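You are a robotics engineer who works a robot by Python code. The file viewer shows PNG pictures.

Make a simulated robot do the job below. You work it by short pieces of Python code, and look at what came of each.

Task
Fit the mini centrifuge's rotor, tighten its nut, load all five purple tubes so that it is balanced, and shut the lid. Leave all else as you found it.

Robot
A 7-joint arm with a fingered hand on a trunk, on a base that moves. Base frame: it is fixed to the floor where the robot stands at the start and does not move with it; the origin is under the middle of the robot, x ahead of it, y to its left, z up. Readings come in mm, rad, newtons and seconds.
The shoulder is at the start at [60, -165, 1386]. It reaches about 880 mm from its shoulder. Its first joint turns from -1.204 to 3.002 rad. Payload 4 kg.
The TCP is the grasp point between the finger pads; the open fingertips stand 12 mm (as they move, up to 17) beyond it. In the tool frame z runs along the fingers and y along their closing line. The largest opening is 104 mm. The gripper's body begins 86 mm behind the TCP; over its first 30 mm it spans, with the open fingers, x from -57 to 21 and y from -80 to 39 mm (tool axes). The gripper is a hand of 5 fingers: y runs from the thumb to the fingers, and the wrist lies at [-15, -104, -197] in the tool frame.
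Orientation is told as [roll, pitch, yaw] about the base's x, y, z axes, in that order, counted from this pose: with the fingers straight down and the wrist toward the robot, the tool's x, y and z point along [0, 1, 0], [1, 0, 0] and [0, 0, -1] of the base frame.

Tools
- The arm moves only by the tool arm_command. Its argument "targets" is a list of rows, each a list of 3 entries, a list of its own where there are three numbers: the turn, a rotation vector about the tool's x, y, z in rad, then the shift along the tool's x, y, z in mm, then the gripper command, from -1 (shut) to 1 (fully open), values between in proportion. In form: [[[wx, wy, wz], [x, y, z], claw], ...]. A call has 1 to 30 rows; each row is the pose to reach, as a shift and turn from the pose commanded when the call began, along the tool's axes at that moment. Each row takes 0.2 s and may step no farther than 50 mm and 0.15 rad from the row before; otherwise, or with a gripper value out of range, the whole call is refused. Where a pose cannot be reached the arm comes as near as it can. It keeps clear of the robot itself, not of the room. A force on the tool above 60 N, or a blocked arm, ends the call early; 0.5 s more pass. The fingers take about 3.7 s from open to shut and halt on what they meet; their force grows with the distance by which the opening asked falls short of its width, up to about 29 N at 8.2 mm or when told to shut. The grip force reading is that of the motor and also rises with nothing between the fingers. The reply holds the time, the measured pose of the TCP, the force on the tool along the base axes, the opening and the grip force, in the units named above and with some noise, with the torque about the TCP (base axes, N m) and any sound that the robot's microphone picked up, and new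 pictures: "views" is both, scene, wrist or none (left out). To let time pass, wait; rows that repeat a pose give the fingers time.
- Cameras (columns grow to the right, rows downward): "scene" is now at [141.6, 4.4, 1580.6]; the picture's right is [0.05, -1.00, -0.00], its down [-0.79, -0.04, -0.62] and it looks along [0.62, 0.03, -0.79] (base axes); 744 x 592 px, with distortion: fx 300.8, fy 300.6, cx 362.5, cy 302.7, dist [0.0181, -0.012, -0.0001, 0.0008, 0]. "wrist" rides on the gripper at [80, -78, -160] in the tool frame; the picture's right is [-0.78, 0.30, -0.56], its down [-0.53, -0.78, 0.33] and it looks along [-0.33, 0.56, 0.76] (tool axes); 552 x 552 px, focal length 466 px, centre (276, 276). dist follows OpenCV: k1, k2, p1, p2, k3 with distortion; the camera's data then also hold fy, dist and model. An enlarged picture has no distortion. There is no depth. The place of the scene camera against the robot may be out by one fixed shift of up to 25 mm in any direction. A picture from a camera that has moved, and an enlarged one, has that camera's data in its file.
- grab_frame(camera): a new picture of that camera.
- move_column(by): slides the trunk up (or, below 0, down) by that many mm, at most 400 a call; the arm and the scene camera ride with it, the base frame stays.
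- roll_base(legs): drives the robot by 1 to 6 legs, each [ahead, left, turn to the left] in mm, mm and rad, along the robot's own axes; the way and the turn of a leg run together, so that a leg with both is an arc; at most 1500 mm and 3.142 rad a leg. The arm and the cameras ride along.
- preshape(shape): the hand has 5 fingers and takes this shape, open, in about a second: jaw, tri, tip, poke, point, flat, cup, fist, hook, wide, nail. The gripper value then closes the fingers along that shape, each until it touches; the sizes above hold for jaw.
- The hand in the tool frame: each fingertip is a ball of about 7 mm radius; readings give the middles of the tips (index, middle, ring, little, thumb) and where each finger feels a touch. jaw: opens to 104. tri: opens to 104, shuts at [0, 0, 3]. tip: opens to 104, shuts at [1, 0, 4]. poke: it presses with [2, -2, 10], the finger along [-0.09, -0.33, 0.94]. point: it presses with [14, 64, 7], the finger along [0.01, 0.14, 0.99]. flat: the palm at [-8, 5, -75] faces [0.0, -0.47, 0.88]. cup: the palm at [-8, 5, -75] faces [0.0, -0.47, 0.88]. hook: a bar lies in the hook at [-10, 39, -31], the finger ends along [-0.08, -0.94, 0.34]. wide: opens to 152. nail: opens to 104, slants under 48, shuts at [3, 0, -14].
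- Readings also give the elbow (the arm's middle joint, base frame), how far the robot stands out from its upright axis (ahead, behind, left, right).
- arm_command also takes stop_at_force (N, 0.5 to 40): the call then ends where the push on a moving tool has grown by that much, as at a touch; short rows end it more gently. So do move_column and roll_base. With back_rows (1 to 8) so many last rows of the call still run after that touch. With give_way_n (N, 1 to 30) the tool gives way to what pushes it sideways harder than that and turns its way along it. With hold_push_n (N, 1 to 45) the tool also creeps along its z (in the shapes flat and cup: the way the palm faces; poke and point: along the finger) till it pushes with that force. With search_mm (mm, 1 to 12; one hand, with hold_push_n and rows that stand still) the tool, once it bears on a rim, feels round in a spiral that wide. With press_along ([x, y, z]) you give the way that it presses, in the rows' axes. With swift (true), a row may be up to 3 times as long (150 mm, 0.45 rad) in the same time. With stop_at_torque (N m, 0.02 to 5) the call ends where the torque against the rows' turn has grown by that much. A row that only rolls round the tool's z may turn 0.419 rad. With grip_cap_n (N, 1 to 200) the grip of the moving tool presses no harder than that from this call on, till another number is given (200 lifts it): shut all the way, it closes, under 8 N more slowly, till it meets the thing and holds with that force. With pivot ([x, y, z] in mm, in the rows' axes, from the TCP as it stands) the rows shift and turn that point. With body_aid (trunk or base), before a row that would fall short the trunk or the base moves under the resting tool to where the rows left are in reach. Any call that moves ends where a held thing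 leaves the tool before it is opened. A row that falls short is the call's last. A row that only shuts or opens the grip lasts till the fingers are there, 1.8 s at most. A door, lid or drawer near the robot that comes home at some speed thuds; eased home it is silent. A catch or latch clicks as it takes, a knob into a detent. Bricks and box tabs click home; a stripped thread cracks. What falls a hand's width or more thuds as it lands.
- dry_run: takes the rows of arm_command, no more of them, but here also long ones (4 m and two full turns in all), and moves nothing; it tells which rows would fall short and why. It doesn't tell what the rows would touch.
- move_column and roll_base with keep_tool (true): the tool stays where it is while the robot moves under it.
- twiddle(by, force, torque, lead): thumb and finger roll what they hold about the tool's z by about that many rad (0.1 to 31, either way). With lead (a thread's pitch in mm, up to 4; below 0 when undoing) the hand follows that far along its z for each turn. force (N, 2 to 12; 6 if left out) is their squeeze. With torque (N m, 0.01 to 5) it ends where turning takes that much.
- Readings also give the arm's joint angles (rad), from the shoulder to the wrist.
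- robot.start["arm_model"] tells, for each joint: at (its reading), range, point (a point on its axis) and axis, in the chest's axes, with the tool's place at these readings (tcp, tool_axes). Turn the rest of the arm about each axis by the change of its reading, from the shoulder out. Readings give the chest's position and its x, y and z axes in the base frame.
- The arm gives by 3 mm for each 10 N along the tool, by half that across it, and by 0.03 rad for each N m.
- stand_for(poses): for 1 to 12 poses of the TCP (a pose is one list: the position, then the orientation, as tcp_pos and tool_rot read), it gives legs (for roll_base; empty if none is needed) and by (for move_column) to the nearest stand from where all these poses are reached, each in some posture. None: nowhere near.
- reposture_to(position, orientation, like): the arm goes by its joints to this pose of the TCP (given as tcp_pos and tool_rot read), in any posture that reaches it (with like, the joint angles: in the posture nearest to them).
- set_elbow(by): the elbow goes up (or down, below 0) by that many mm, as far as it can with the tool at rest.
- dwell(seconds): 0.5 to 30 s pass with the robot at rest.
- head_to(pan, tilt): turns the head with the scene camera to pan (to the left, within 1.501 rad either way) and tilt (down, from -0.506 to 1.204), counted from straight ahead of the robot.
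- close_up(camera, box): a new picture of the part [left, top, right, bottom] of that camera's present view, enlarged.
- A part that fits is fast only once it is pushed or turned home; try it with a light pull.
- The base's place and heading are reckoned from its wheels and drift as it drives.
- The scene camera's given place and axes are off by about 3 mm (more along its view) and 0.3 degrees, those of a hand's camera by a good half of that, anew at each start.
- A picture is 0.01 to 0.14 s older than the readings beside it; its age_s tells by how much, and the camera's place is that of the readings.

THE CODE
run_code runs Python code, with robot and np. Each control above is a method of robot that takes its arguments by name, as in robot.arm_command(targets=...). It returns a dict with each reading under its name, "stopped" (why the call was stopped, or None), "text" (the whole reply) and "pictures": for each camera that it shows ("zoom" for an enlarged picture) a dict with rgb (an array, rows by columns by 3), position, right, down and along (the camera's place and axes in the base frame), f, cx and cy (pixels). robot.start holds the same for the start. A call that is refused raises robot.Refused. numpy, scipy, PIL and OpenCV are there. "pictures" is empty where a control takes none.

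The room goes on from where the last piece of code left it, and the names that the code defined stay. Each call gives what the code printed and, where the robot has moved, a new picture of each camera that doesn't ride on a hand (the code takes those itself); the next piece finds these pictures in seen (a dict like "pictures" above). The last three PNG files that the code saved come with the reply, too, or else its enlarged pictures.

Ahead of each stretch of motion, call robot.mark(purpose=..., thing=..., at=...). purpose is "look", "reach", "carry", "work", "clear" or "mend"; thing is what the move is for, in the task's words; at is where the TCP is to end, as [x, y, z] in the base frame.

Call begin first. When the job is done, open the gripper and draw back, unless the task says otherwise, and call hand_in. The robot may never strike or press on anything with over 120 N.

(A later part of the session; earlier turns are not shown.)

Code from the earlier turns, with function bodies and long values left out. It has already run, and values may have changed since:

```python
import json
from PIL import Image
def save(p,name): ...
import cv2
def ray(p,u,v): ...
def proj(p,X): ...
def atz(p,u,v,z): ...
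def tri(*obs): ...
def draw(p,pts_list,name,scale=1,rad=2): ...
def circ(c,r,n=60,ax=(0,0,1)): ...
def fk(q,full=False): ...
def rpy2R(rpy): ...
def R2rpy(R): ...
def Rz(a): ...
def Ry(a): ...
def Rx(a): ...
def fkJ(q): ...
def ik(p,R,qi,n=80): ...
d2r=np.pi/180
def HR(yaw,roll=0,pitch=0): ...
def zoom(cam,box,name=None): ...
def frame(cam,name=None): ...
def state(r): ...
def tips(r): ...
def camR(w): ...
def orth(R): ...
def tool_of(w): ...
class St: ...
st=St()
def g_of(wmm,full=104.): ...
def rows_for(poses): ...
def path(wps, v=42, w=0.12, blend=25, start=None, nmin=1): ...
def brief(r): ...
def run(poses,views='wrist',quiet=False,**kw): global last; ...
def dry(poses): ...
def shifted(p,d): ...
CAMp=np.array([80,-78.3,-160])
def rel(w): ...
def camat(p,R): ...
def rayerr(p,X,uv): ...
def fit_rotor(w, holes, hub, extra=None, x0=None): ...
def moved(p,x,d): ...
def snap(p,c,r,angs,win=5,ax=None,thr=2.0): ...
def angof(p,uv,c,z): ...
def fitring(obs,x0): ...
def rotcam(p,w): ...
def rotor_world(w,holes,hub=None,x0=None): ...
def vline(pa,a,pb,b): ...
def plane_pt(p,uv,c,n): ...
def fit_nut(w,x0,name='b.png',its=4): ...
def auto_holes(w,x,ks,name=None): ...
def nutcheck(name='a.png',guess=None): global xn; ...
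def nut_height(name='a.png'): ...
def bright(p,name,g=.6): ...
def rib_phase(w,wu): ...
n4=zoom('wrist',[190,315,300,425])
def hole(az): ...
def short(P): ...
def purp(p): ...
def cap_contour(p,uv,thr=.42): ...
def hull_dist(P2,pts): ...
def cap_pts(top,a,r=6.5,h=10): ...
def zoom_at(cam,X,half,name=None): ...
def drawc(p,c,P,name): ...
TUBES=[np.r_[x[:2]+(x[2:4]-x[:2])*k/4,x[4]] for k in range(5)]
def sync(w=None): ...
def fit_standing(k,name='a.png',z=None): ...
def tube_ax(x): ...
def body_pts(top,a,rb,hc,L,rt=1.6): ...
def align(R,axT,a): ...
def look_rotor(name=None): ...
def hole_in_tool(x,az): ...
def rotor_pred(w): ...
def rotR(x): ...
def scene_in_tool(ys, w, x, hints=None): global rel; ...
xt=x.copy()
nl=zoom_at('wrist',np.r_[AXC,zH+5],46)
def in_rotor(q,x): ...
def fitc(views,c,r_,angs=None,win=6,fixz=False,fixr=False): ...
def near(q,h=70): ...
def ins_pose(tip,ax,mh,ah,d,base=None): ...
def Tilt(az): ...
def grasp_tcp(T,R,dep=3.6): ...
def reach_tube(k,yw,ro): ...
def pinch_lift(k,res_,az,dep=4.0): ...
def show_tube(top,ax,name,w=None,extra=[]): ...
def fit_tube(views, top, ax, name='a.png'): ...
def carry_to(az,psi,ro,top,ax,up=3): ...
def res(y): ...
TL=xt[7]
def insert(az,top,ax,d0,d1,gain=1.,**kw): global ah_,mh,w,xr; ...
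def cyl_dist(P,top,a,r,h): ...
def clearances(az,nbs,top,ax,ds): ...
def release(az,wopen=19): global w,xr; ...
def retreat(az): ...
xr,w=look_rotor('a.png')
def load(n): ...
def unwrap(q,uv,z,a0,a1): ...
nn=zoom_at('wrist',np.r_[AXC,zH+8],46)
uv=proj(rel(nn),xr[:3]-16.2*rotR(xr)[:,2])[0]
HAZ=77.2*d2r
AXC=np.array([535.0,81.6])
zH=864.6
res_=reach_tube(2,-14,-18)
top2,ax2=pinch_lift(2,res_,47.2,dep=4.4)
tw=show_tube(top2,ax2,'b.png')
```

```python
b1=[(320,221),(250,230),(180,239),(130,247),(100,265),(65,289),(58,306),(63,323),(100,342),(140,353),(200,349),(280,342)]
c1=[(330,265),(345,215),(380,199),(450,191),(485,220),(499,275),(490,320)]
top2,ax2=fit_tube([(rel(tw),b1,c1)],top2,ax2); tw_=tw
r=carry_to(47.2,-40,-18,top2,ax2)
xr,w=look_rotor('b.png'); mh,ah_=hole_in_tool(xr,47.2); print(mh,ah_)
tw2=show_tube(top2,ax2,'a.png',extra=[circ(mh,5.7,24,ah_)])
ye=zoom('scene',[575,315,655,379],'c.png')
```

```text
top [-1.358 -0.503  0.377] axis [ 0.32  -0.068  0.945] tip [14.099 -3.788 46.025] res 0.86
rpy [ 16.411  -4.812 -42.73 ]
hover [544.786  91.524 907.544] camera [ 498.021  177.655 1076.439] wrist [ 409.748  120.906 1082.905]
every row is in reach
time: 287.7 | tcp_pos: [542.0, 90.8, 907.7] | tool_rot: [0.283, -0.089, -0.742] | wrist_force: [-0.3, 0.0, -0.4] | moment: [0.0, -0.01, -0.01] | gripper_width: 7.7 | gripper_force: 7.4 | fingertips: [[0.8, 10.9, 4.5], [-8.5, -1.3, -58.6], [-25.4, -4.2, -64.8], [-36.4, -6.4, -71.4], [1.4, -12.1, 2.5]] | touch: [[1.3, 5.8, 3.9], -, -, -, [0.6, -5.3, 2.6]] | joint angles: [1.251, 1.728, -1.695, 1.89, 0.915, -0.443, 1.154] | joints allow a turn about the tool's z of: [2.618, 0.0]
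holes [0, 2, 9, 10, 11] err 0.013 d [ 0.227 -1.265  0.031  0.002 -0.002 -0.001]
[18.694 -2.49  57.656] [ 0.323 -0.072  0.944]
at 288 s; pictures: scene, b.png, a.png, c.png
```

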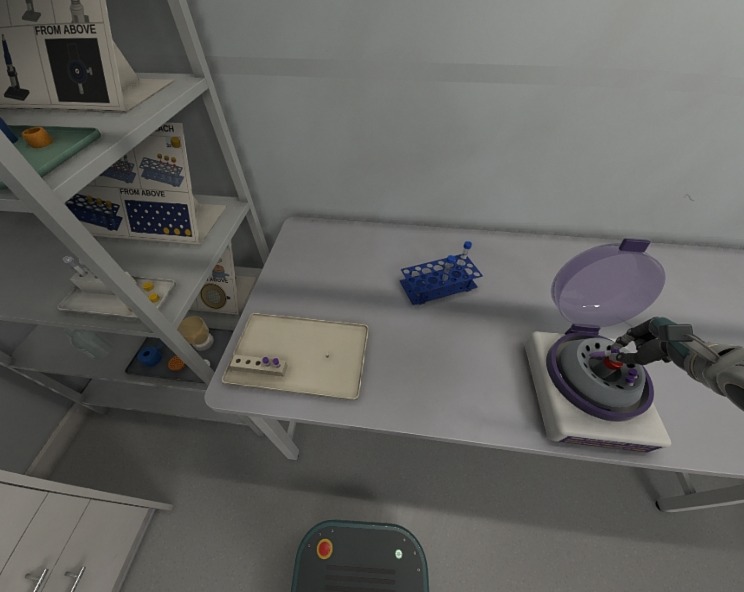

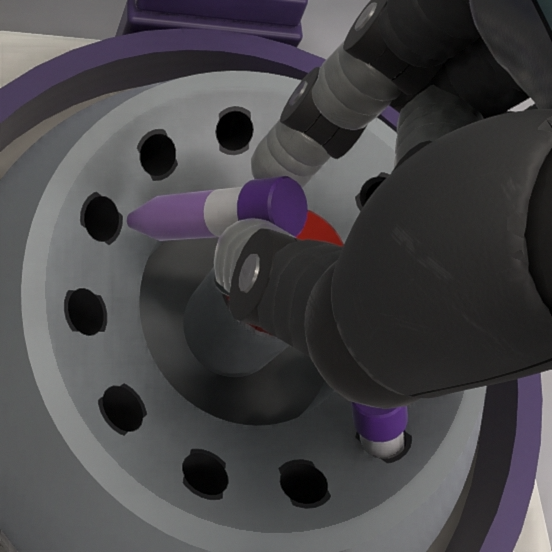

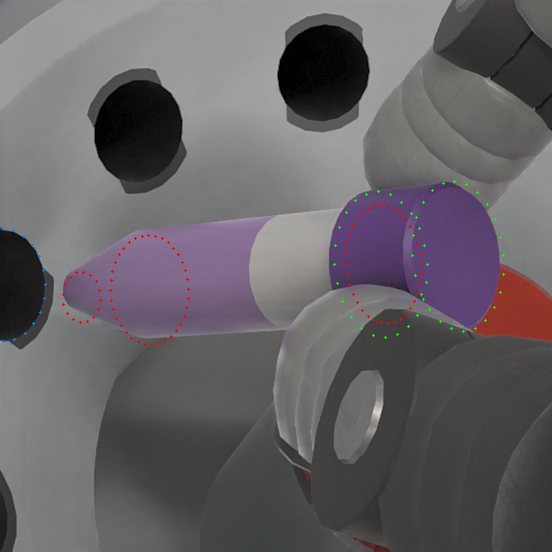

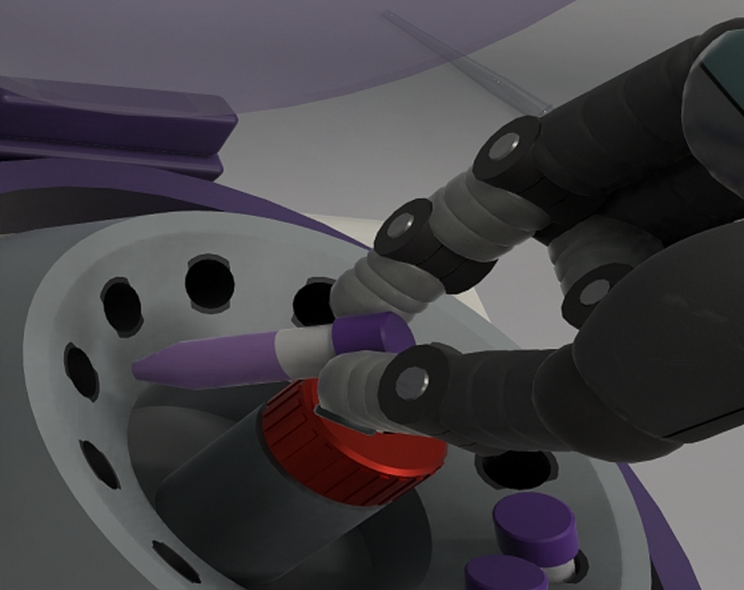

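```python
Q=scene_in_tool(ye,w,xr)
b1=[(320,210),(250,218),(180,226),(138,231),(105,250),(70,272),(63,290),(68,306),(105,326),(146,338),(200,335),(275,330)]
c1=[(330,255),(345,205),(380,190),(450,183),(485,212),(500,268),(492,310)]
b2=[(325,324),(250,334),(180,343),(155,353),(134,362),(132,370),(137,378),(165,385),(192,390),(250,384),(310,377)]
c2=[(332,328),(340,316),(390,311),(406,324),(414,342)]
top2,ax2=fit_tube([(rel(tw2),b1,c1),(Q,b2,c2)],top2+[1,0,0],ax2)
clearances(47.2,[197.2,227.2],top2,ax2,(0,5,10,15,20,25,29))
draw(Q,[body_pts(top2,ax2,*xt[5:9]),circ(mh,5.7,24,ah_)],'c.png',rad=1)
```

```text
scene holes [0, 1, 2, 3, 11] [0.    0.001 0.003] 0.31
top [-1.255 -0.523  1.023] axis [ 0.319 -0.049  0.946] tip [14.15  -2.904 46.744] res 1.1
0 ix [9.6, 53.5, 52.4] ixO [11.0, 55.5, 52.7] th [7.5, 44.0, 49.8] thO [8.3, 42.9, 49.9] mid [33.3, 55.4, 55.8] ring [36.2, 49.0, 48.9] lit [41.9, 48.1, 47.3]
5 ix [7.9, 53.9, 53.1] ixO [9.5, 56.0, 53.4] th [6.1, 44.6, 50.5] thO [7.2, 43.5, 50.7] mid [29.2, 53.5, 54.1] ring [32.1, 46.4, 46.6] lit [37.1, 44.6, 44.0]
10 ix [7.8, 54.8, 54.2] ixO [9.4, 56.8, 54.5] th [6.1, 45.6, 51.7] thO [7.4, 44.6, 51.8] mid [25.1, 51.6, 52.4] ring [28.0, 44.3, 44.7] lit [32.4, 41.3, 40.9]
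15 ix [9.2, 56.1, 55.7] ixO [10.7, 58.0, 55.9] th [7.7, 47.1, 53.2] thO [9.0, 46.1, 53.4] mid [21.0, 50.1, 51.2] ring [23.9, 42.3, 42.9] lit [27.8, 38.3, 38.1]
20 ix [11.8, 57.7, 57.6] ixO [13.0, 59.5, 57.7] th [10.2, 48.9, 55.1] thO [11.4, 48.0, 55.2] mid [16.9, 49.0, 50.3] ring [19.8, 40.4, 41.2] lit [23.2, 35.6, 35.7]
25 ix [14.5, 59.7, 59.7] ixO [15.6, 61.4, 59.8] th [12.9, 51.1, 57.2] thO [14.0, 50.2, 57.4] mid [12.9, 48.2, 49.8] ring [15.7, 38.5, 39.6] lit [18.8, 33.4, 33.7]
29 ix [16.8, 61.5, 61.7] ixO [17.8, 63.1, 61.7] th [15.0, 53.1, 59.2] thO [16.0, 52.2, 59.4] mid [9.9, 47.9, 49.7] ring [12.4, 37.1, 38.5] lit [15.4, 31.8, 32.3]
at 288 s; pictures: c.png
```

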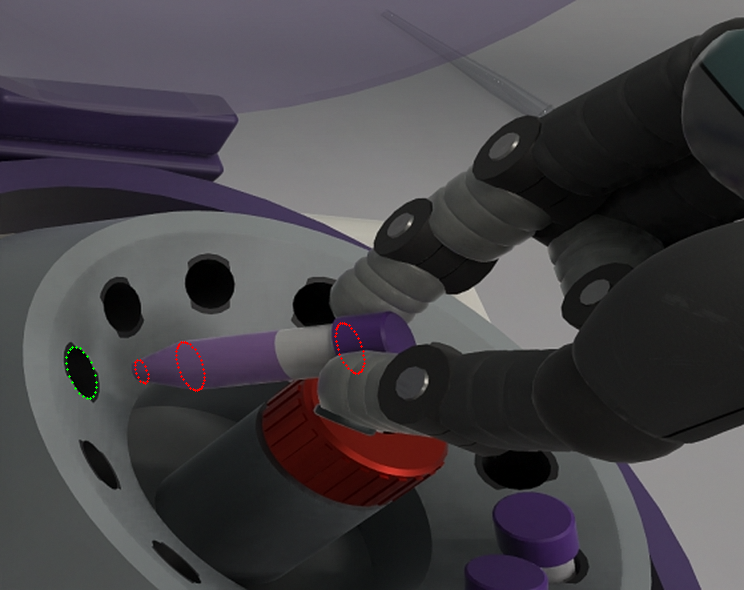

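```python
def side(top,ax):
    e=mh-(top+TL*ax); return np.linalg.norm(e-ax*(e@ax))
tw=insert(47.2,top2,ax2,-4,3.5)
if side(top2,ax2)<2.2:
    save(tw,'c.png')
    tw=insert(47.2,top2,ax2,7,27,gain=.8,stop_at_force=4)
```

```text
time: 289.3 | tcp_pos: [551.9, 94.9, 895.2] | tool_rot: [0.287, -0.075, -0.733] | wrist_force: [0.2, 0.8, 0.3] | moment: [-0.02, 0.0, 0.04] | gripper_width: 7.1 | gripper_force: 7.9 | fingertips: [[0.8, 10.9, 4.5], [-8.5, -1.3, -58.6], [-25.4, -4.2, -64.8], [-36.4, -6.4, -71.4], [-0.1, -11.7, 2.8]] | touch: [[1.0, 5.9, 4.1], -, -, -, [0.7, -7.2, 3.2]] | joint angles: [1.237, 1.684, -1.703, 1.859, 0.904, -0.433, 1.175] | joints allow a turn about the tool's z of: [2.618, 0.0]
holes [0, 2, 9, 10, 11] err 0.012 d [ 0.739 -1.489 -0.094  0.005 -0.002  0.   ]
depth 4.227646524495254 side [ 0.105 -2.52  -0.167] axis diff [-0.004 -0.006  0.001]
at 289 s; pictures: scene, b.png, a.png
```

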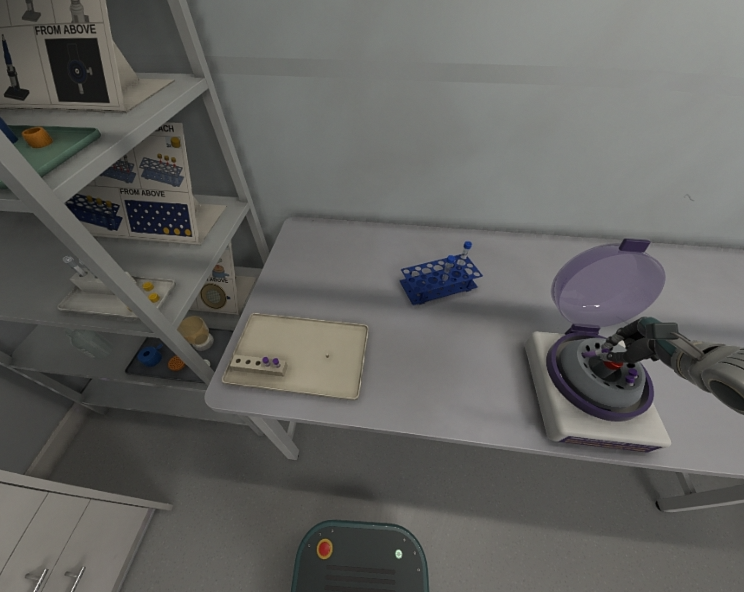

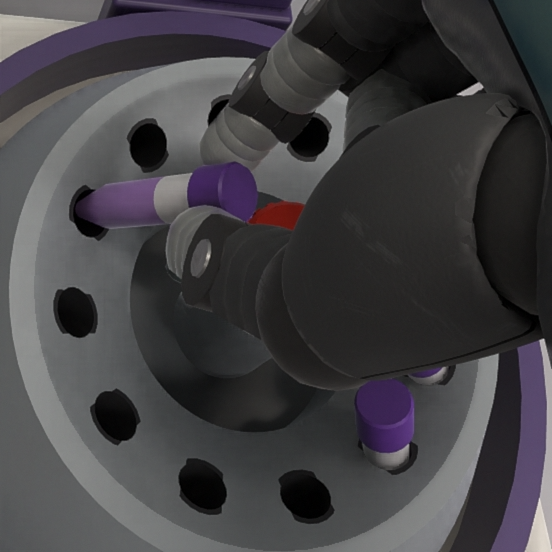

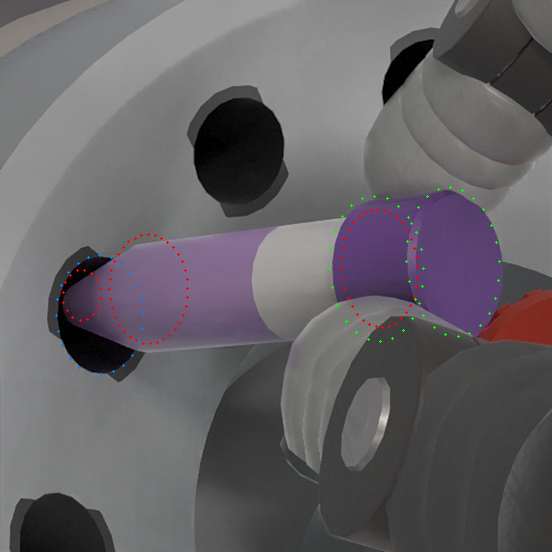

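```python
tw=insert(47.2,top2,ax2,7,26,gain=.7,stop_at_force=4)
ye=zoom('scene',[570,320,650,384],'c.png')
```

```text
time: 291.2 | tcp_pos: [559.1, 105.4, 877.4] | tool_rot: [0.285, -0.066, -0.733] | wrist_force: [-0.4, -0.1, 0.8] | moment: [0.01, -0.02, -0.03] | gripper_width: 5.5 | gripper_force: 8.1 | fingertips: [[0.8, 10.9, 4.5], [-8.5, -1.3, -58.6], [-25.4, -4.2, -64.8], [-36.4, -6.4, -71.4], [-0.1, -11.7, 2.8]] | touch: [[-0.7, 5.8, 4.3], -, -, -, [0.5, -6.4, 3.3]] | joint angles: [1.223, 1.639, -1.733, 1.855, 0.789, -0.433, 1.299] | joints allow a turn about the tool's z of: [2.618, -0.175]
holes [9, 10, 11] err 0.0 d [ 0.367 -1.746 -0.743 -0.001  0.001  0.021]
depth 27.223151031060446 side [ 0.224  0.406 -0.054] axis diff [ 0.003  0.017 -0.   ]
at 291 s; pictures: scene, b.png, a.png, c.png
```

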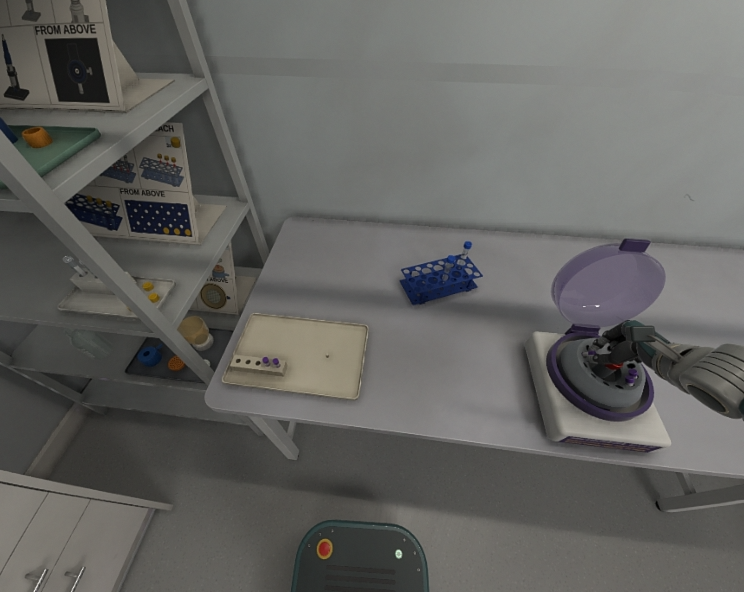

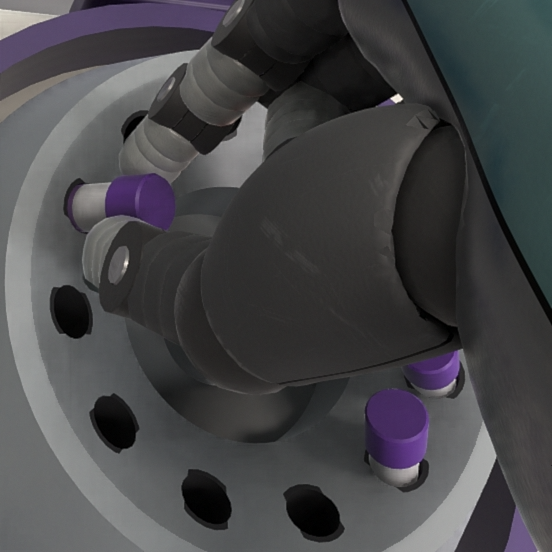

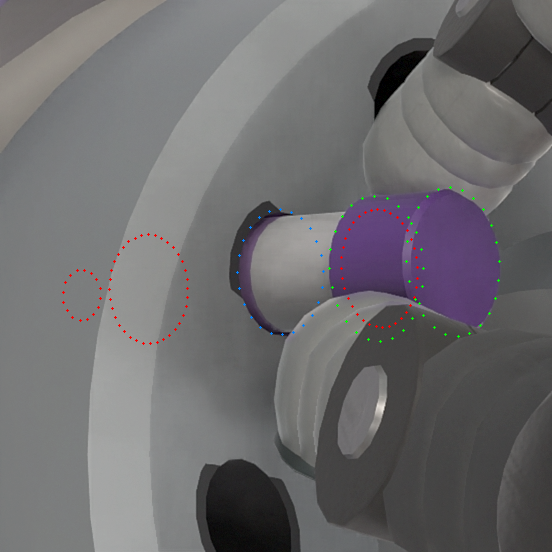

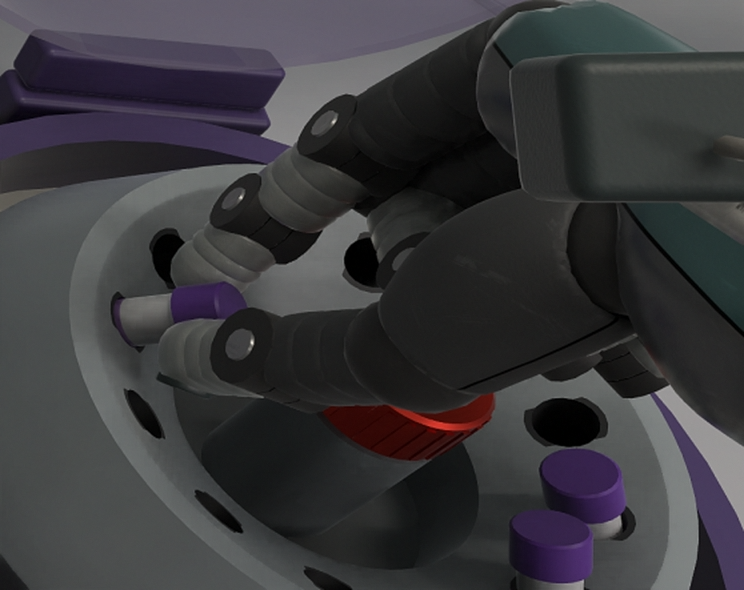

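```python
release(46.2); r=retreat(46.2)
xr,w=look_rotor('a.png'); ye=zoom('scene',[570,325,660,397],'c.png')
def upd(w,x):
    global HAZ
    Rr=tool_of(w)[1]@rotR(x); HAZ=np.arctan2(Rr[1,0],Rr[0,0]); print('HAZ',np.degrees(HAZ))
upd(w,xr)
for k,yw,ro,az,psi in [(3,-5,-24,76,-10),(3,0,-28,76,-8),(4,-8,-28,76,-8),(4,-5,-33,76,-5),(3,-14,-12,316,-118),(3,-14,-5,316,-122),(4,-14,-12,316,-118)]:
    m,a=hole(az); Ri=Tilt(az)@HR(psi,ro); R=HR(yw,ro)
    P=[([550,170,955],st.R,0),([640,430,935],HR(-28),0),(TUBES[k]+[0,0,60],R,0),(TUBES[k]-[0,0,3],R,0),(TUBES[k]+[0,0,60],R,0),([590,300,962],Ri,0),(m-a*60,Ri,0),(m-a*20,Ri,0)]
    print(k,yw,ro,az,psi,np.degrees(R2rpy(Ri)).round(),'cam',(m-a*20+Ri@CAMp).round(),'wrist',(m-a*20+Ri@[-15,-104,-197]).round(),short(P))
```

```text
time: 292.9 | tcp_pos: [559.1, 105.4, 877.5] | tool_rot: [0.285, -0.066, -0.733] | wrist_force: [0.6, -0.4, -0.5] | mean force: [0.04, -0.12, -0.25] | moment: [0.0, -0.02, 0.02] | gripper_width: 21.9 | gripper_force: 0.1 | fingertips: [[0.1, 15.8, 4.9], [-8.1, -4.8, -49.1], [-24.7, -5.5, -56.2], [-35.9, -7.9, -62.7], [-0.3, -17.2, 3.8]] | joint angles: [1.223, 1.641, -1.733, 1.855, 0.789, -0.433, 1.299] | joints allow a turn about the tool's z of: [2.618, -0.175]
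holes [9, 10, 11] err 0.0 d [ 0.358 -1.779 -0.434  0.008  0.     0.022]
time: 294.4 | tcp_pos: [553.2, 100.9, 924.9] | tool_rot: [0.285, -0.066, -0.733] | wrist_force: [-0.4, 0.4, -0.3] | moment: [-0.02, -0.01, 0.04] | gripper_width: 28.2 | gripper_force: 0.0 | fingertips: [[-1.1, 19.6, 3.4], [-7.9, -4.1, -48.2], [-25.1, -7.8, -55.4], [-35.9, -7.6, -62.3], [0.2, -20.1, 2.9]] | joint angles: [1.241, 1.716, -1.62, 1.904, 1.016, -0.518, 1.079] | joints allow a turn about the tool's z of: [2.443, -0.175]
holes [0, 9, 10, 11] err 0.006 d [-0.199 -0.337 -1.359 -0.005 -0.003  0.018]
HAZ 76.12648640284192
3 -5 -24 76 -10 [ 11.  -2. -11.] cam [ 468.  177. 1043.] wrist [ 424.   84. 1060.] every row is in reach
3 0 -28 76 -8 [ 7. -3. -9.] cam [ 465.  188. 1037.] wrist [ 423.   94. 1061.] every row is in reach
4 -8 -28 76 -8 [ 7. -3. -9.] cam [ 465.  188. 1037.] wrist [ 423.   94. 1061.] every row is in reach
4 -5 -33 76 -5 [ 2. -5. -7.] cam [ 460.  200. 1029.] wrist [ 420.  108. 1060.] every row is in reach
3 -14 -12 316 -118 [  22.   -9. -121.] cam [ 626.  142. 1038.] wrist [ 551.  215. 1032.] every row is in reach
3 -14 -5 316 -122 [  29.   -7. -124.] cam [ 607.  145. 1042.] wrist [ 537.  222. 1025.] every row is in reach
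4 -14 -12 316 -118 [  22.   -9. -121.] cam [ 626.  142. 1038.] wrist [ 551.  215. 1032.] every row is in reach
at 294 s; pictures: scene, a.png, c.png
```

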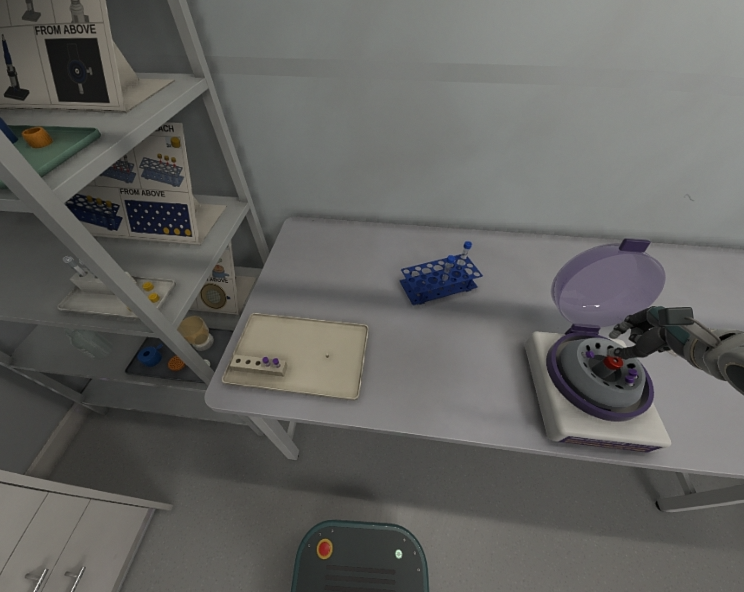

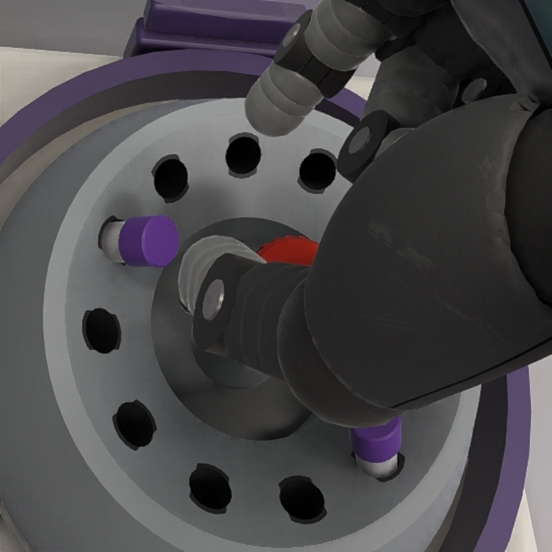

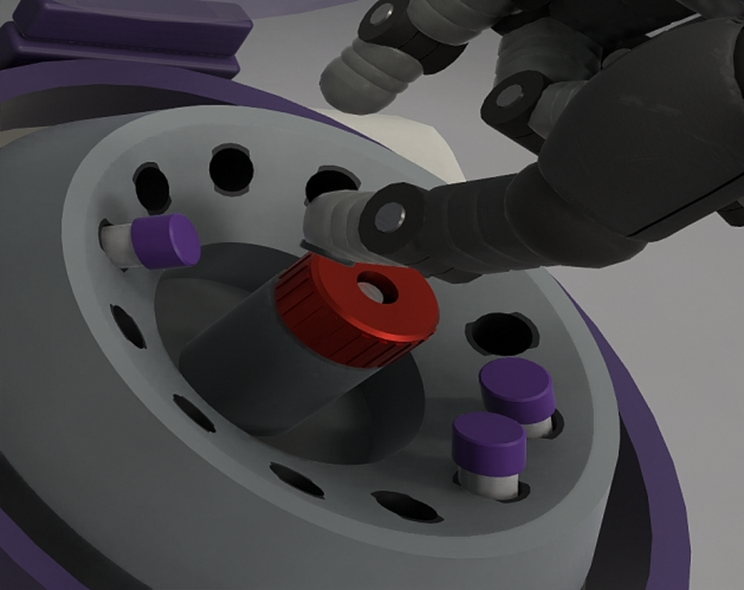

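```python
res_=reach_tube(3,-14,-12)
if res_ is not None and np.linalg.norm(grasp_tcp(res_[0],res_[2],4.4)-res_[1])<3.5:
    top3,ax3=pinch_lift(3,res_,316.1,dep=4.6); print(top3,ax3)
    tw=show_tube(top3,ax3,'b.png')
```

```text
every row is in reach
time: 299.6 | tcp_pos: [730.6, 762.7, 815.6] | tool_rot: [-0.212, -0.008, -0.242] | wrist_force: [-0.6, -0.3, 0.0] | moment: [-0.02, -0.02, 0.0] | gripper_width: 23.0 | gripper_force: 0.1 | fingertips: [[0.2, 19.7, 3.6], [-9.2, -3.6, -47.0], [-25.1, -7.8, -55.4], [-37.4, -8.0, -62.5], [0.2, -20.1, 2.9]] | joint angles: [1.038, -0.234, -1.651, 1.33, 0.396, -1.684, 1.485] | joints allow a turn about the tool's z of: [0.524, -2.443]
cap top [731.531 766.254 802.016] mid in tool [ 7.371  0.549 16.715] 0.8970632218727417
step [  3.002   3.307 -14.071]
time: 300.8 | tcp_pos: [737.4, 766.8, 804.5] | tool_rot: [-0.212, -0.008, -0.242] | wrist_force: [0.4, 0.0, -0.5] | moment: [-0.01, -0.01, -0.01] | gripper_width: 19.8 | gripper_force: 0.1 | fingertips: [[-0.7, 17.9, 3.9], [-9.2, -3.6, -47.0], [-25.1, -7.8, -55.4], [-37.4, -8.0, -62.5], [0.6, -19.7, 2.8]] | joint angles: [1.007, -0.251, -1.641, 1.272, 0.361, -1.653, 1.463] | joints allow a turn about the tool's z of: [0.349, -2.269]
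cap top [733.529 765.713 802.016] mid in tool [-0.7   -3.413  6.605] 0.8529817276597784
at 301 s; pictures: scene, a.png, b.png
```

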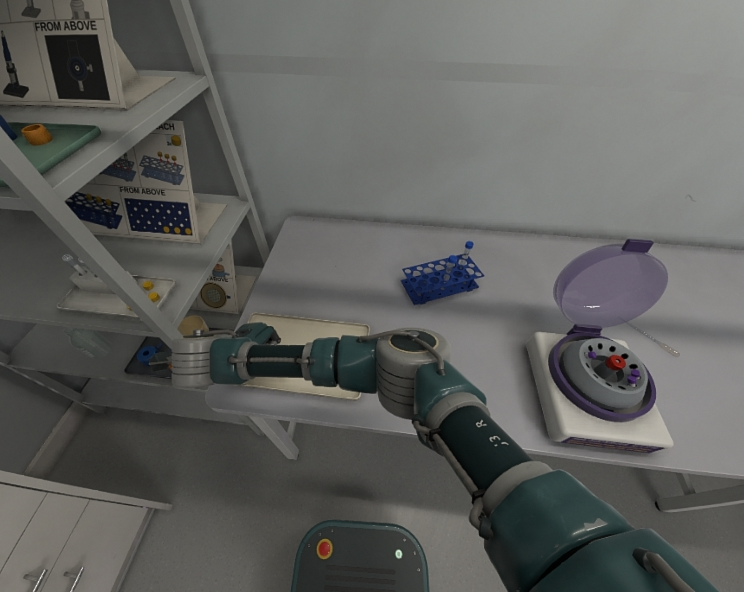

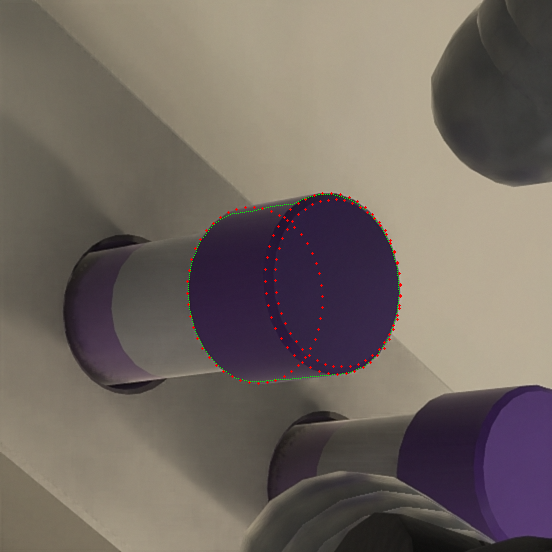

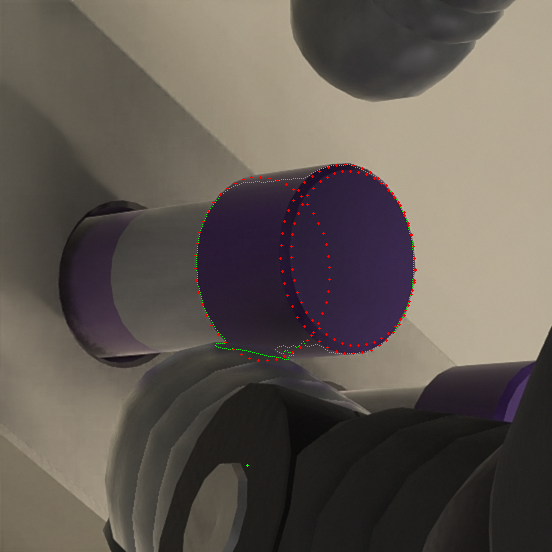

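```python
T,pt,Rt=res_; d=grasp_tcp(T,Rt,4.6)-pt; print(d)
r=run([(st.p+.45*d,st.R,st.g),(st.p+.85*d,st.R,st.g)],quiet=True); res_=fit_standing(3,'c.png')
if np.linalg.norm(grasp_tcp(res_[0],res_[2],4.6)-res_[1])<3:
    top3,ax3=pinch_lift(3,res_,316.1,dep=4.6); print(top3,ax3)
    tw=show_tube(top3,ax3,'b.png')
```

```text
[-2.28  -1.303 -3.504]
cap top [732.078 765.747 802.016] mid in tool [-0.525 -0.165  3.252] 0.5302137526381472
time: 303.2 | tcp_pos: [734.2, 765.2, 798.8] | tool_rot: [-0.212, -0.008, -0.242] | wrist_force: [1.1, 0.3, 0.7] | mean force: [0.36, -0.15, -0.13] | moment: [-0.01, 0.02, 0.01] | gripper_width: 7.6 | gripper_force: 8.2 | fingertips: [[1.3, 10.9, 4.5], [-8.9, -3.9, -53.5], [-25.1, -7.5, -60.8], [-36.3, -6.8, -66.2], [0.4, -11.5, 2.7]] | touch: [[0.3, 5.8, 4.0], -, -, -, [1.2, -6.3, 3.4]] | joint angles: [0.998, -0.246, -1.648, 1.274, 0.354, -1.649, 1.47] | joints allow a turn about the tool's z of: [0.349, -2.269]
cap top [733.133 766.13  802.016] mid in tool [ 0.863 -1.335 -0.064] 2.5683999800255037
time: 304.9 | tcp_pos: [734.2, 757.4, 860.1] | tool_rot: [-0.211, -0.008, -0.242] | wrist_force: [-0.7, -0.3, -0.2] | moment: [0.03, 0.0, 0.01] | gripper_width: 6.7 | gripper_force: 7.7 | fingertips: [[1.3, 10.9, 4.5], [-7.9, -2.0, -59.5], [-25.0, -4.5, -65.8], [-36.9, -5.0, -70.6], [0.4, -11.5, 2.7]] | touch: [[-0.7, 6.0, 3.1], -, -, -, [0.5, -7.1, 3.2]] | joint angles: [1.07, -0.213, -1.557, 1.415, 0.398, -1.778, 1.426] | joints allow a turn about the tool's z of: [0.524, -2.618]
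[-0.043 -1.314 -4.267] [ 0.211 -0.005  0.978]
at 305 s; pictures: scene, c.png, a.png, b.png
```

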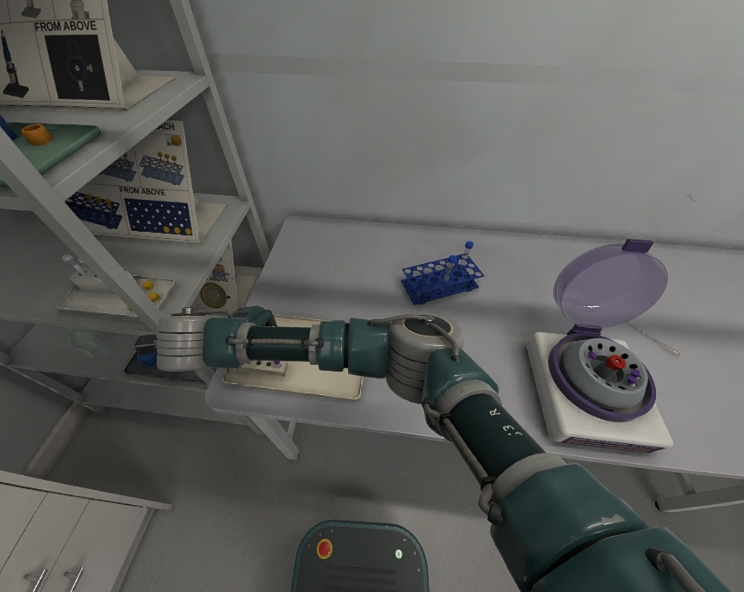

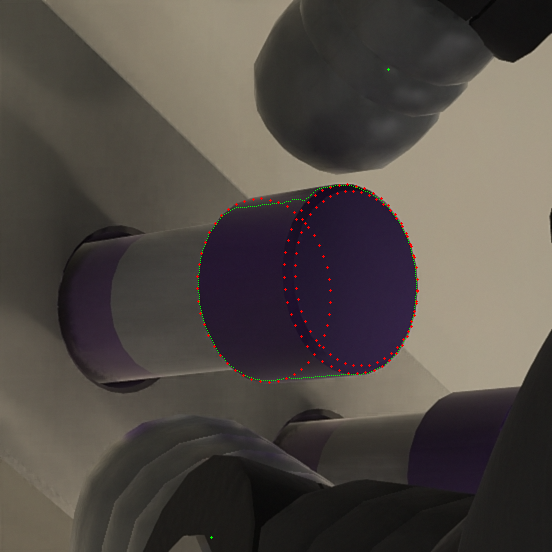

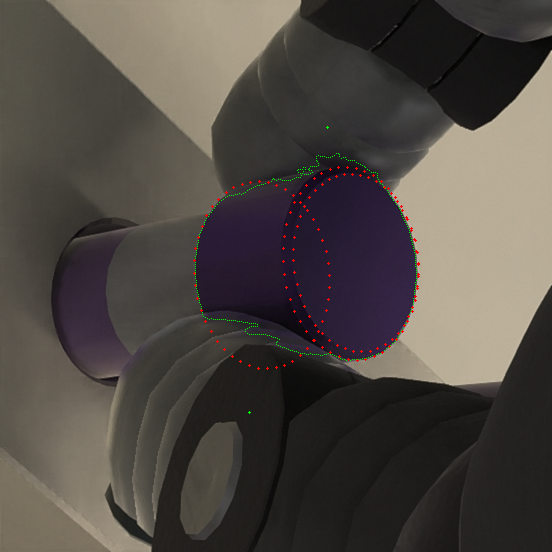

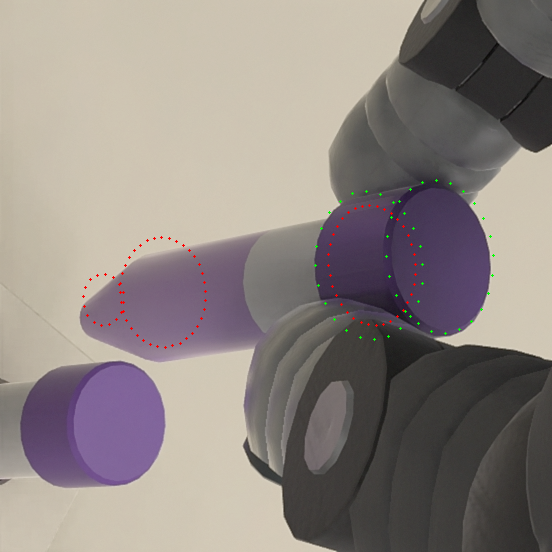

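```python
b1=[(310,223),(250,234),(190,246),(140,257),(112,279),(85,303),(80,318),(87,334),(120,350),(160,361),(200,356),(245,349)]
c1=[(316,265),(328,215),(360,196),(430,186),(472,208),(490,262),(480,312)]
top3,ax3=fit_tube([(rel(tw),b1,c1)],top3+[-.4,.4,1],ax3)
r=carry_to(316.1,-122,-12,top3,ax3)
xr,w=look_rotor('b.png'); mh,ah_=hole_in_tool(xr,316.1); print(mh,ah_)
tw2=show_tube(top3,ax3,'a.png',extra=[circ(mh,5.7,24,ah_)])
ye=zoom('scene',[575,315,655,379],'c.png')
```

```text
top [-0.541 -1.117 -3.167] axis [ 0.203 -0.035  0.979] tip [ 9.26  -2.829 44.103] res 0.89
rpy [  22.884   -8.468 -125.275]
hover [544.719  70.544 904.246] camera [ 614.003  148.598 1069.286] wrist [ 545.241  227.861 1062.679]
every row is in reach
time: 310.6 | tcp_pos: [543.0, 67.5, 905.4] | tool_rot: [0.404, -0.149, -2.185] | wrist_force: [-1.0, 0.1, -0.8] | moment: [0.0, 0.01, 0.02] | gripper_width: 5.4 | gripper_force: 7.5 | fingertips: [[1.3, 10.9, 4.5], [-7.9, -2.0, -59.5], [-25.0, -4.5, -65.8], [-36.9, -5.0, -70.6], [0.9, -12.0, 2.2]] | touch: [[1.1, 6.2, 4.1], -, -, -, [1.4, -6.3, 3.2]] | joint angles: [1.613, 1.286, -2.077, 1.88, 0.705, -1.658, 2.786] | joints allow a turn about the tool's z of: [0.349, -2.094]
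holes [2, 3, 4, 10, 11] err 0.021 d [ 1.974 -1.     0.607  0.006 -0.001  0.002]
[11.922 -7.222 56.155] [ 0.197 -0.036  0.98 ]
at 311 s; pictures: scene, b.png, a.png, c.png
```

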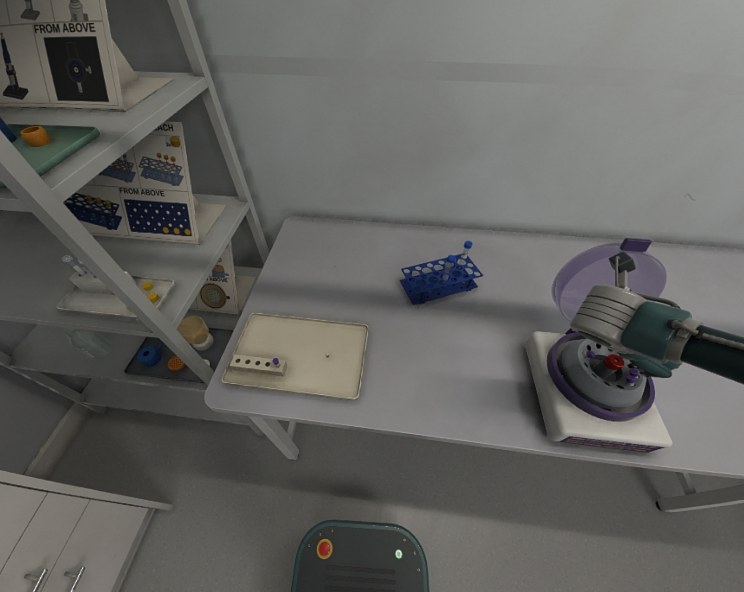

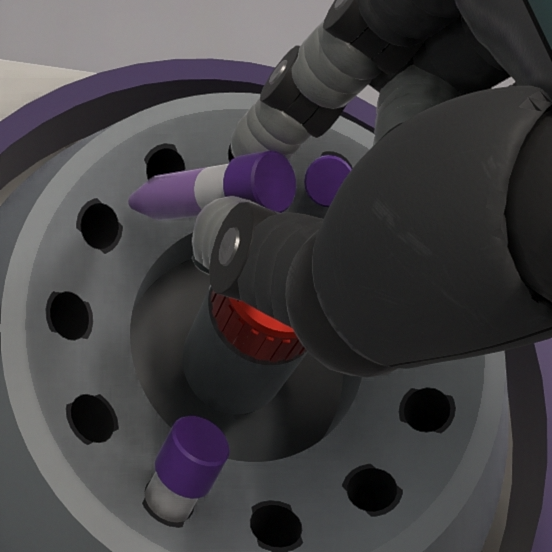

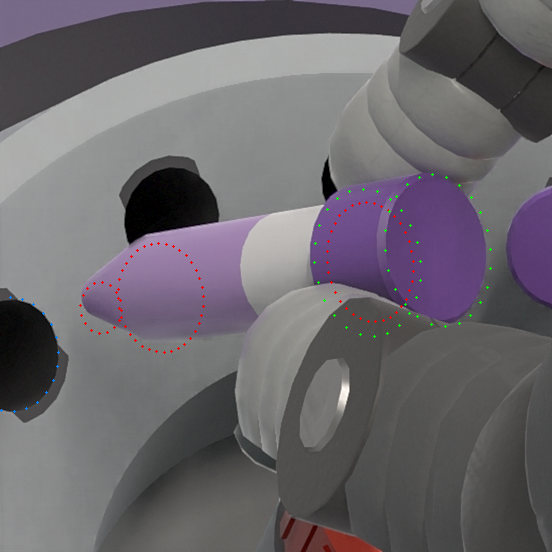

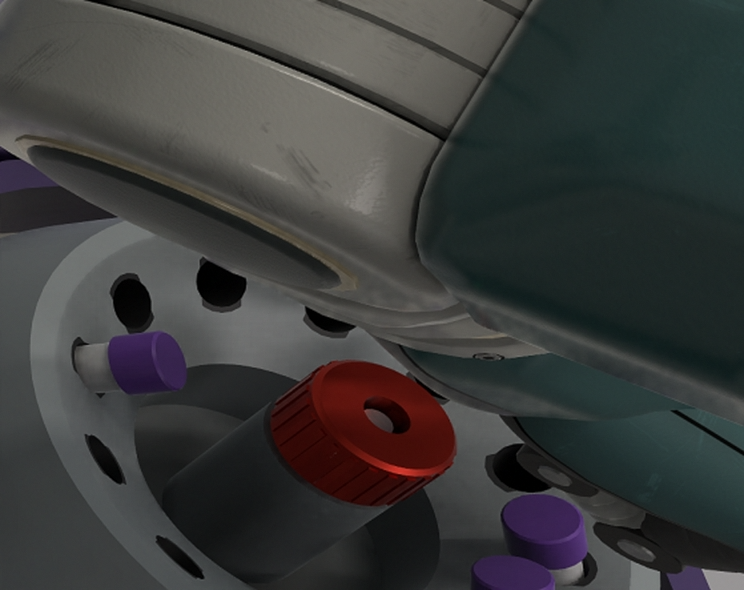

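```python
b1=[(310,208),(250,218),(190,228),(145,235),(115,258),(88,282),(82,298),(89,316),(120,331),(155,340),(200,337),(240,332)]
c1=[(311,252),(324,202),(355,183),(425,173),(468,195),(487,250),(476,300),(445,320)]
top3,ax3=fit_tube([(rel(tw2),b1,c1)],np.array([-.3,-.6,-2.8]),ax3)
clearances(316.1,[46.1,196.1,226.1],top3,ax3,(0,5,10,15,20,25))
tw=insert(316.1,top3,ax3,-5,2.5,gain=.9)
```

```text
top [-0.3   -0.791 -2.675] axis [ 0.2   -0.017  0.98 ] tip [ 9.377 -1.607 44.644] res 1.08
0 ix [8.3, 44.8, 40.5, 30.8] ixO [10.7, 49.9, 38.3, 27.5] th [3.0, 23.5, 47.5, 42.8] thO [3.4, 20.1, 49.3, 45.4] mid [27.2, 50.7, 48.8, 49.0] ring [28.1, 52.4, 45.3, 51.0] lit [33.6, 58.4, 46.4, 56.1]
5 ix [7.7, 44.0, 40.7, 29.9] ixO [10.3, 49.3, 38.5, 26.4] th [2.2, 22.2, 47.6, 42.0] thO [3.0, 18.7, 49.4, 44.6] mid [23.1, 47.4, 46.2, 45.6] ring [23.7, 48.6, 42.3, 47.3] lit [28.7, 54.3, 42.5, 51.8]
10 ix [8.8, 43.8, 41.5, 29.6] ixO [11.2, 49.0, 39.3, 26.0] th [3.5, 21.7, 48.2, 41.7] thO [4.4, 18.2, 50.0, 44.4] mid [19.0, 44.1, 43.8, 42.3] ring [19.6, 45.0, 39.4, 43.6] lit [23.8, 50.3, 38.8, 47.7]
15 ix [11.1, 44.0, 42.7, 29.9] ixO [13.3, 49.2, 40.6, 26.4] th [6.0, 22.0, 49.2, 41.9] thO [6.8, 18.5, 51.0, 44.6] mid [14.9, 41.1, 41.6, 39.1] ring [15.5, 41.6, 36.7, 40.1] lit [18.9, 46.5, 35.3, 43.7]
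20 ix [13.9, 44.8, 44.4, 30.9] ixO [15.9, 49.8, 42.3, 27.5] th [8.6, 23.1, 50.6, 42.6] thO [9.3, 19.8, 52.4, 45.2] mid [10.8, 38.4, 39.9, 36.3] ring [11.4, 38.3, 34.2, 36.7] lit [14.0, 42.8, 32.0, 39.9]
25 ix [16.6, 46.0, 46.5, 32.6] ixO [18.6, 50.9, 44.5, 29.2] th [11.3, 24.9, 52.4, 43.7] thO [11.8, 21.7, 54.1, 46.3] mid [6.7, 36.1, 38.7, 33.9] ring [7.3, 35.1, 31.9, 33.5] lit [9.2, 39.3, 29.0, 36.2]
time: 312.1 | tcp_pos: [552.0, 64.7, 891.9] | tool_rot: [0.398, -0.136, -2.175] | wrist_force: [0.2, 0.3, 0.6] | moment: [-0.02, 0.04, 0.01] | gripper_width: 5.4 | gripper_force: 8.0 | fingertips: [[1.3, 10.9, 4.5], [-7.9, -2.0, -59.5], [-25.0, -4.5, -65.8], [-36.9, -5.0, -70.6], [0.9, -12.0, 2.2]] | touch: [[1.5, 6.3, 4.6], -, -, -, [1.0, -6.3, 2.7]] | joint angles: [1.581, 1.257, -2.073, 1.834, 0.712, -1.614, 2.791] | joints allow a turn about the tool's z of: [0.349, -2.094]
holes [0, 3, 5, 11] err 0.009 d [ 2.378  0.765 -0.38   0.002 -0.004  0.006]
depth 3.450975418326676 side [ 1.309  0.726 -0.255] axis diff [-0.002 -0.001  0.   ]
at 312 s; pictures: scene, b.png, a.png
```

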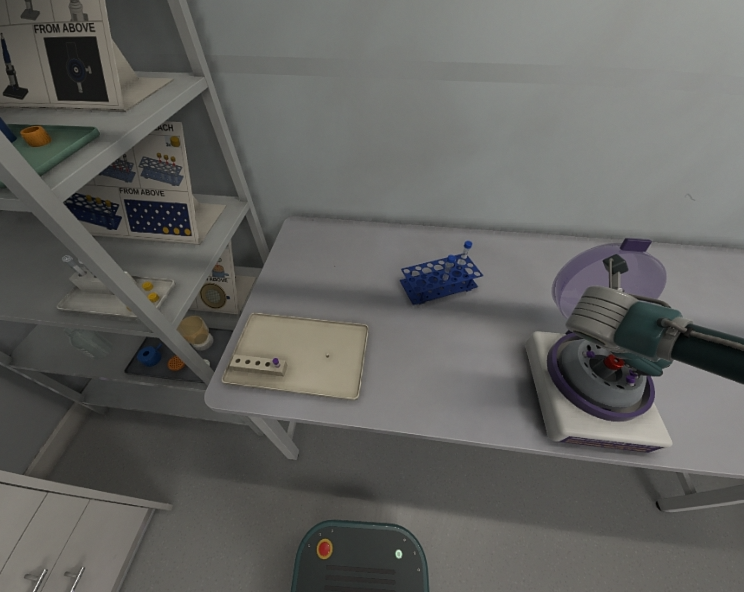

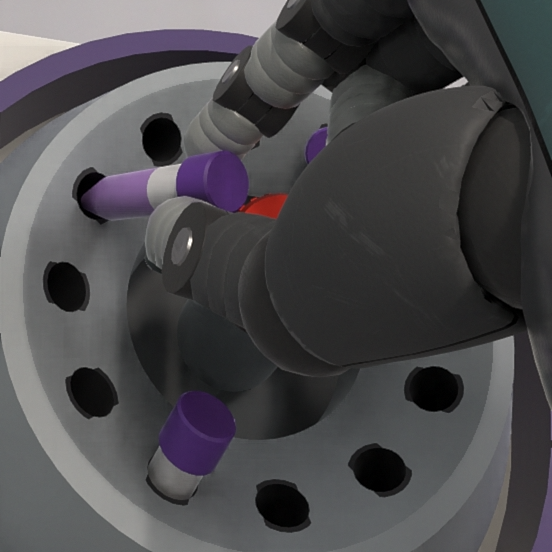

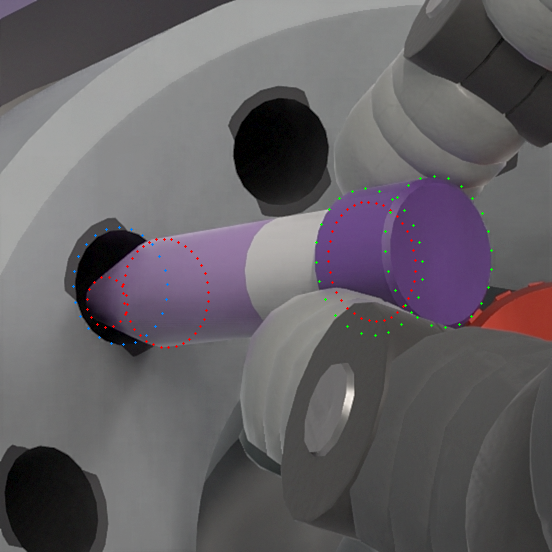

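```python
tw=insert(316.1,top3,ax3,7,23,gain=.85,stop_at_force=4)
```

```text
time: 313.7 | tcp_pos: [559.8, 56.7, 877.7] | tool_rot: [0.395, -0.135, -2.176] | wrist_force: [0.0, -0.8, 0.0] | moment: [0.04, -0.01, -0.01] | gripper_width: 6.7 | gripper_force: 8.5 | fingertips: [[1.3, 10.9, 4.5], [-7.9, -2.0, -59.5], [-25.0, -4.5, -65.8], [-36.9, -5.0, -70.6], [0.3, -12.8, 2.8]] | touch: [[0.0, 5.9, 4.0], -, -, -, [1.3, -6.3, 3.5]] | joint angles: [1.55, 1.223, -2.072, 1.766, 0.712, -1.569, 2.789] | joints allow a turn about the tool's z of: [0.524, -1.92]
holes [10, 11] err 0.0 d [ 3.454 -0.613 -0.407  0.029 -0.014  0.013]
depth 22.050105156116846 side [-0.655 -1.11   0.115] axis diff [-0.01  -0.021  0.001]
at 314 s; pictures: scene, b.png, a.png
```

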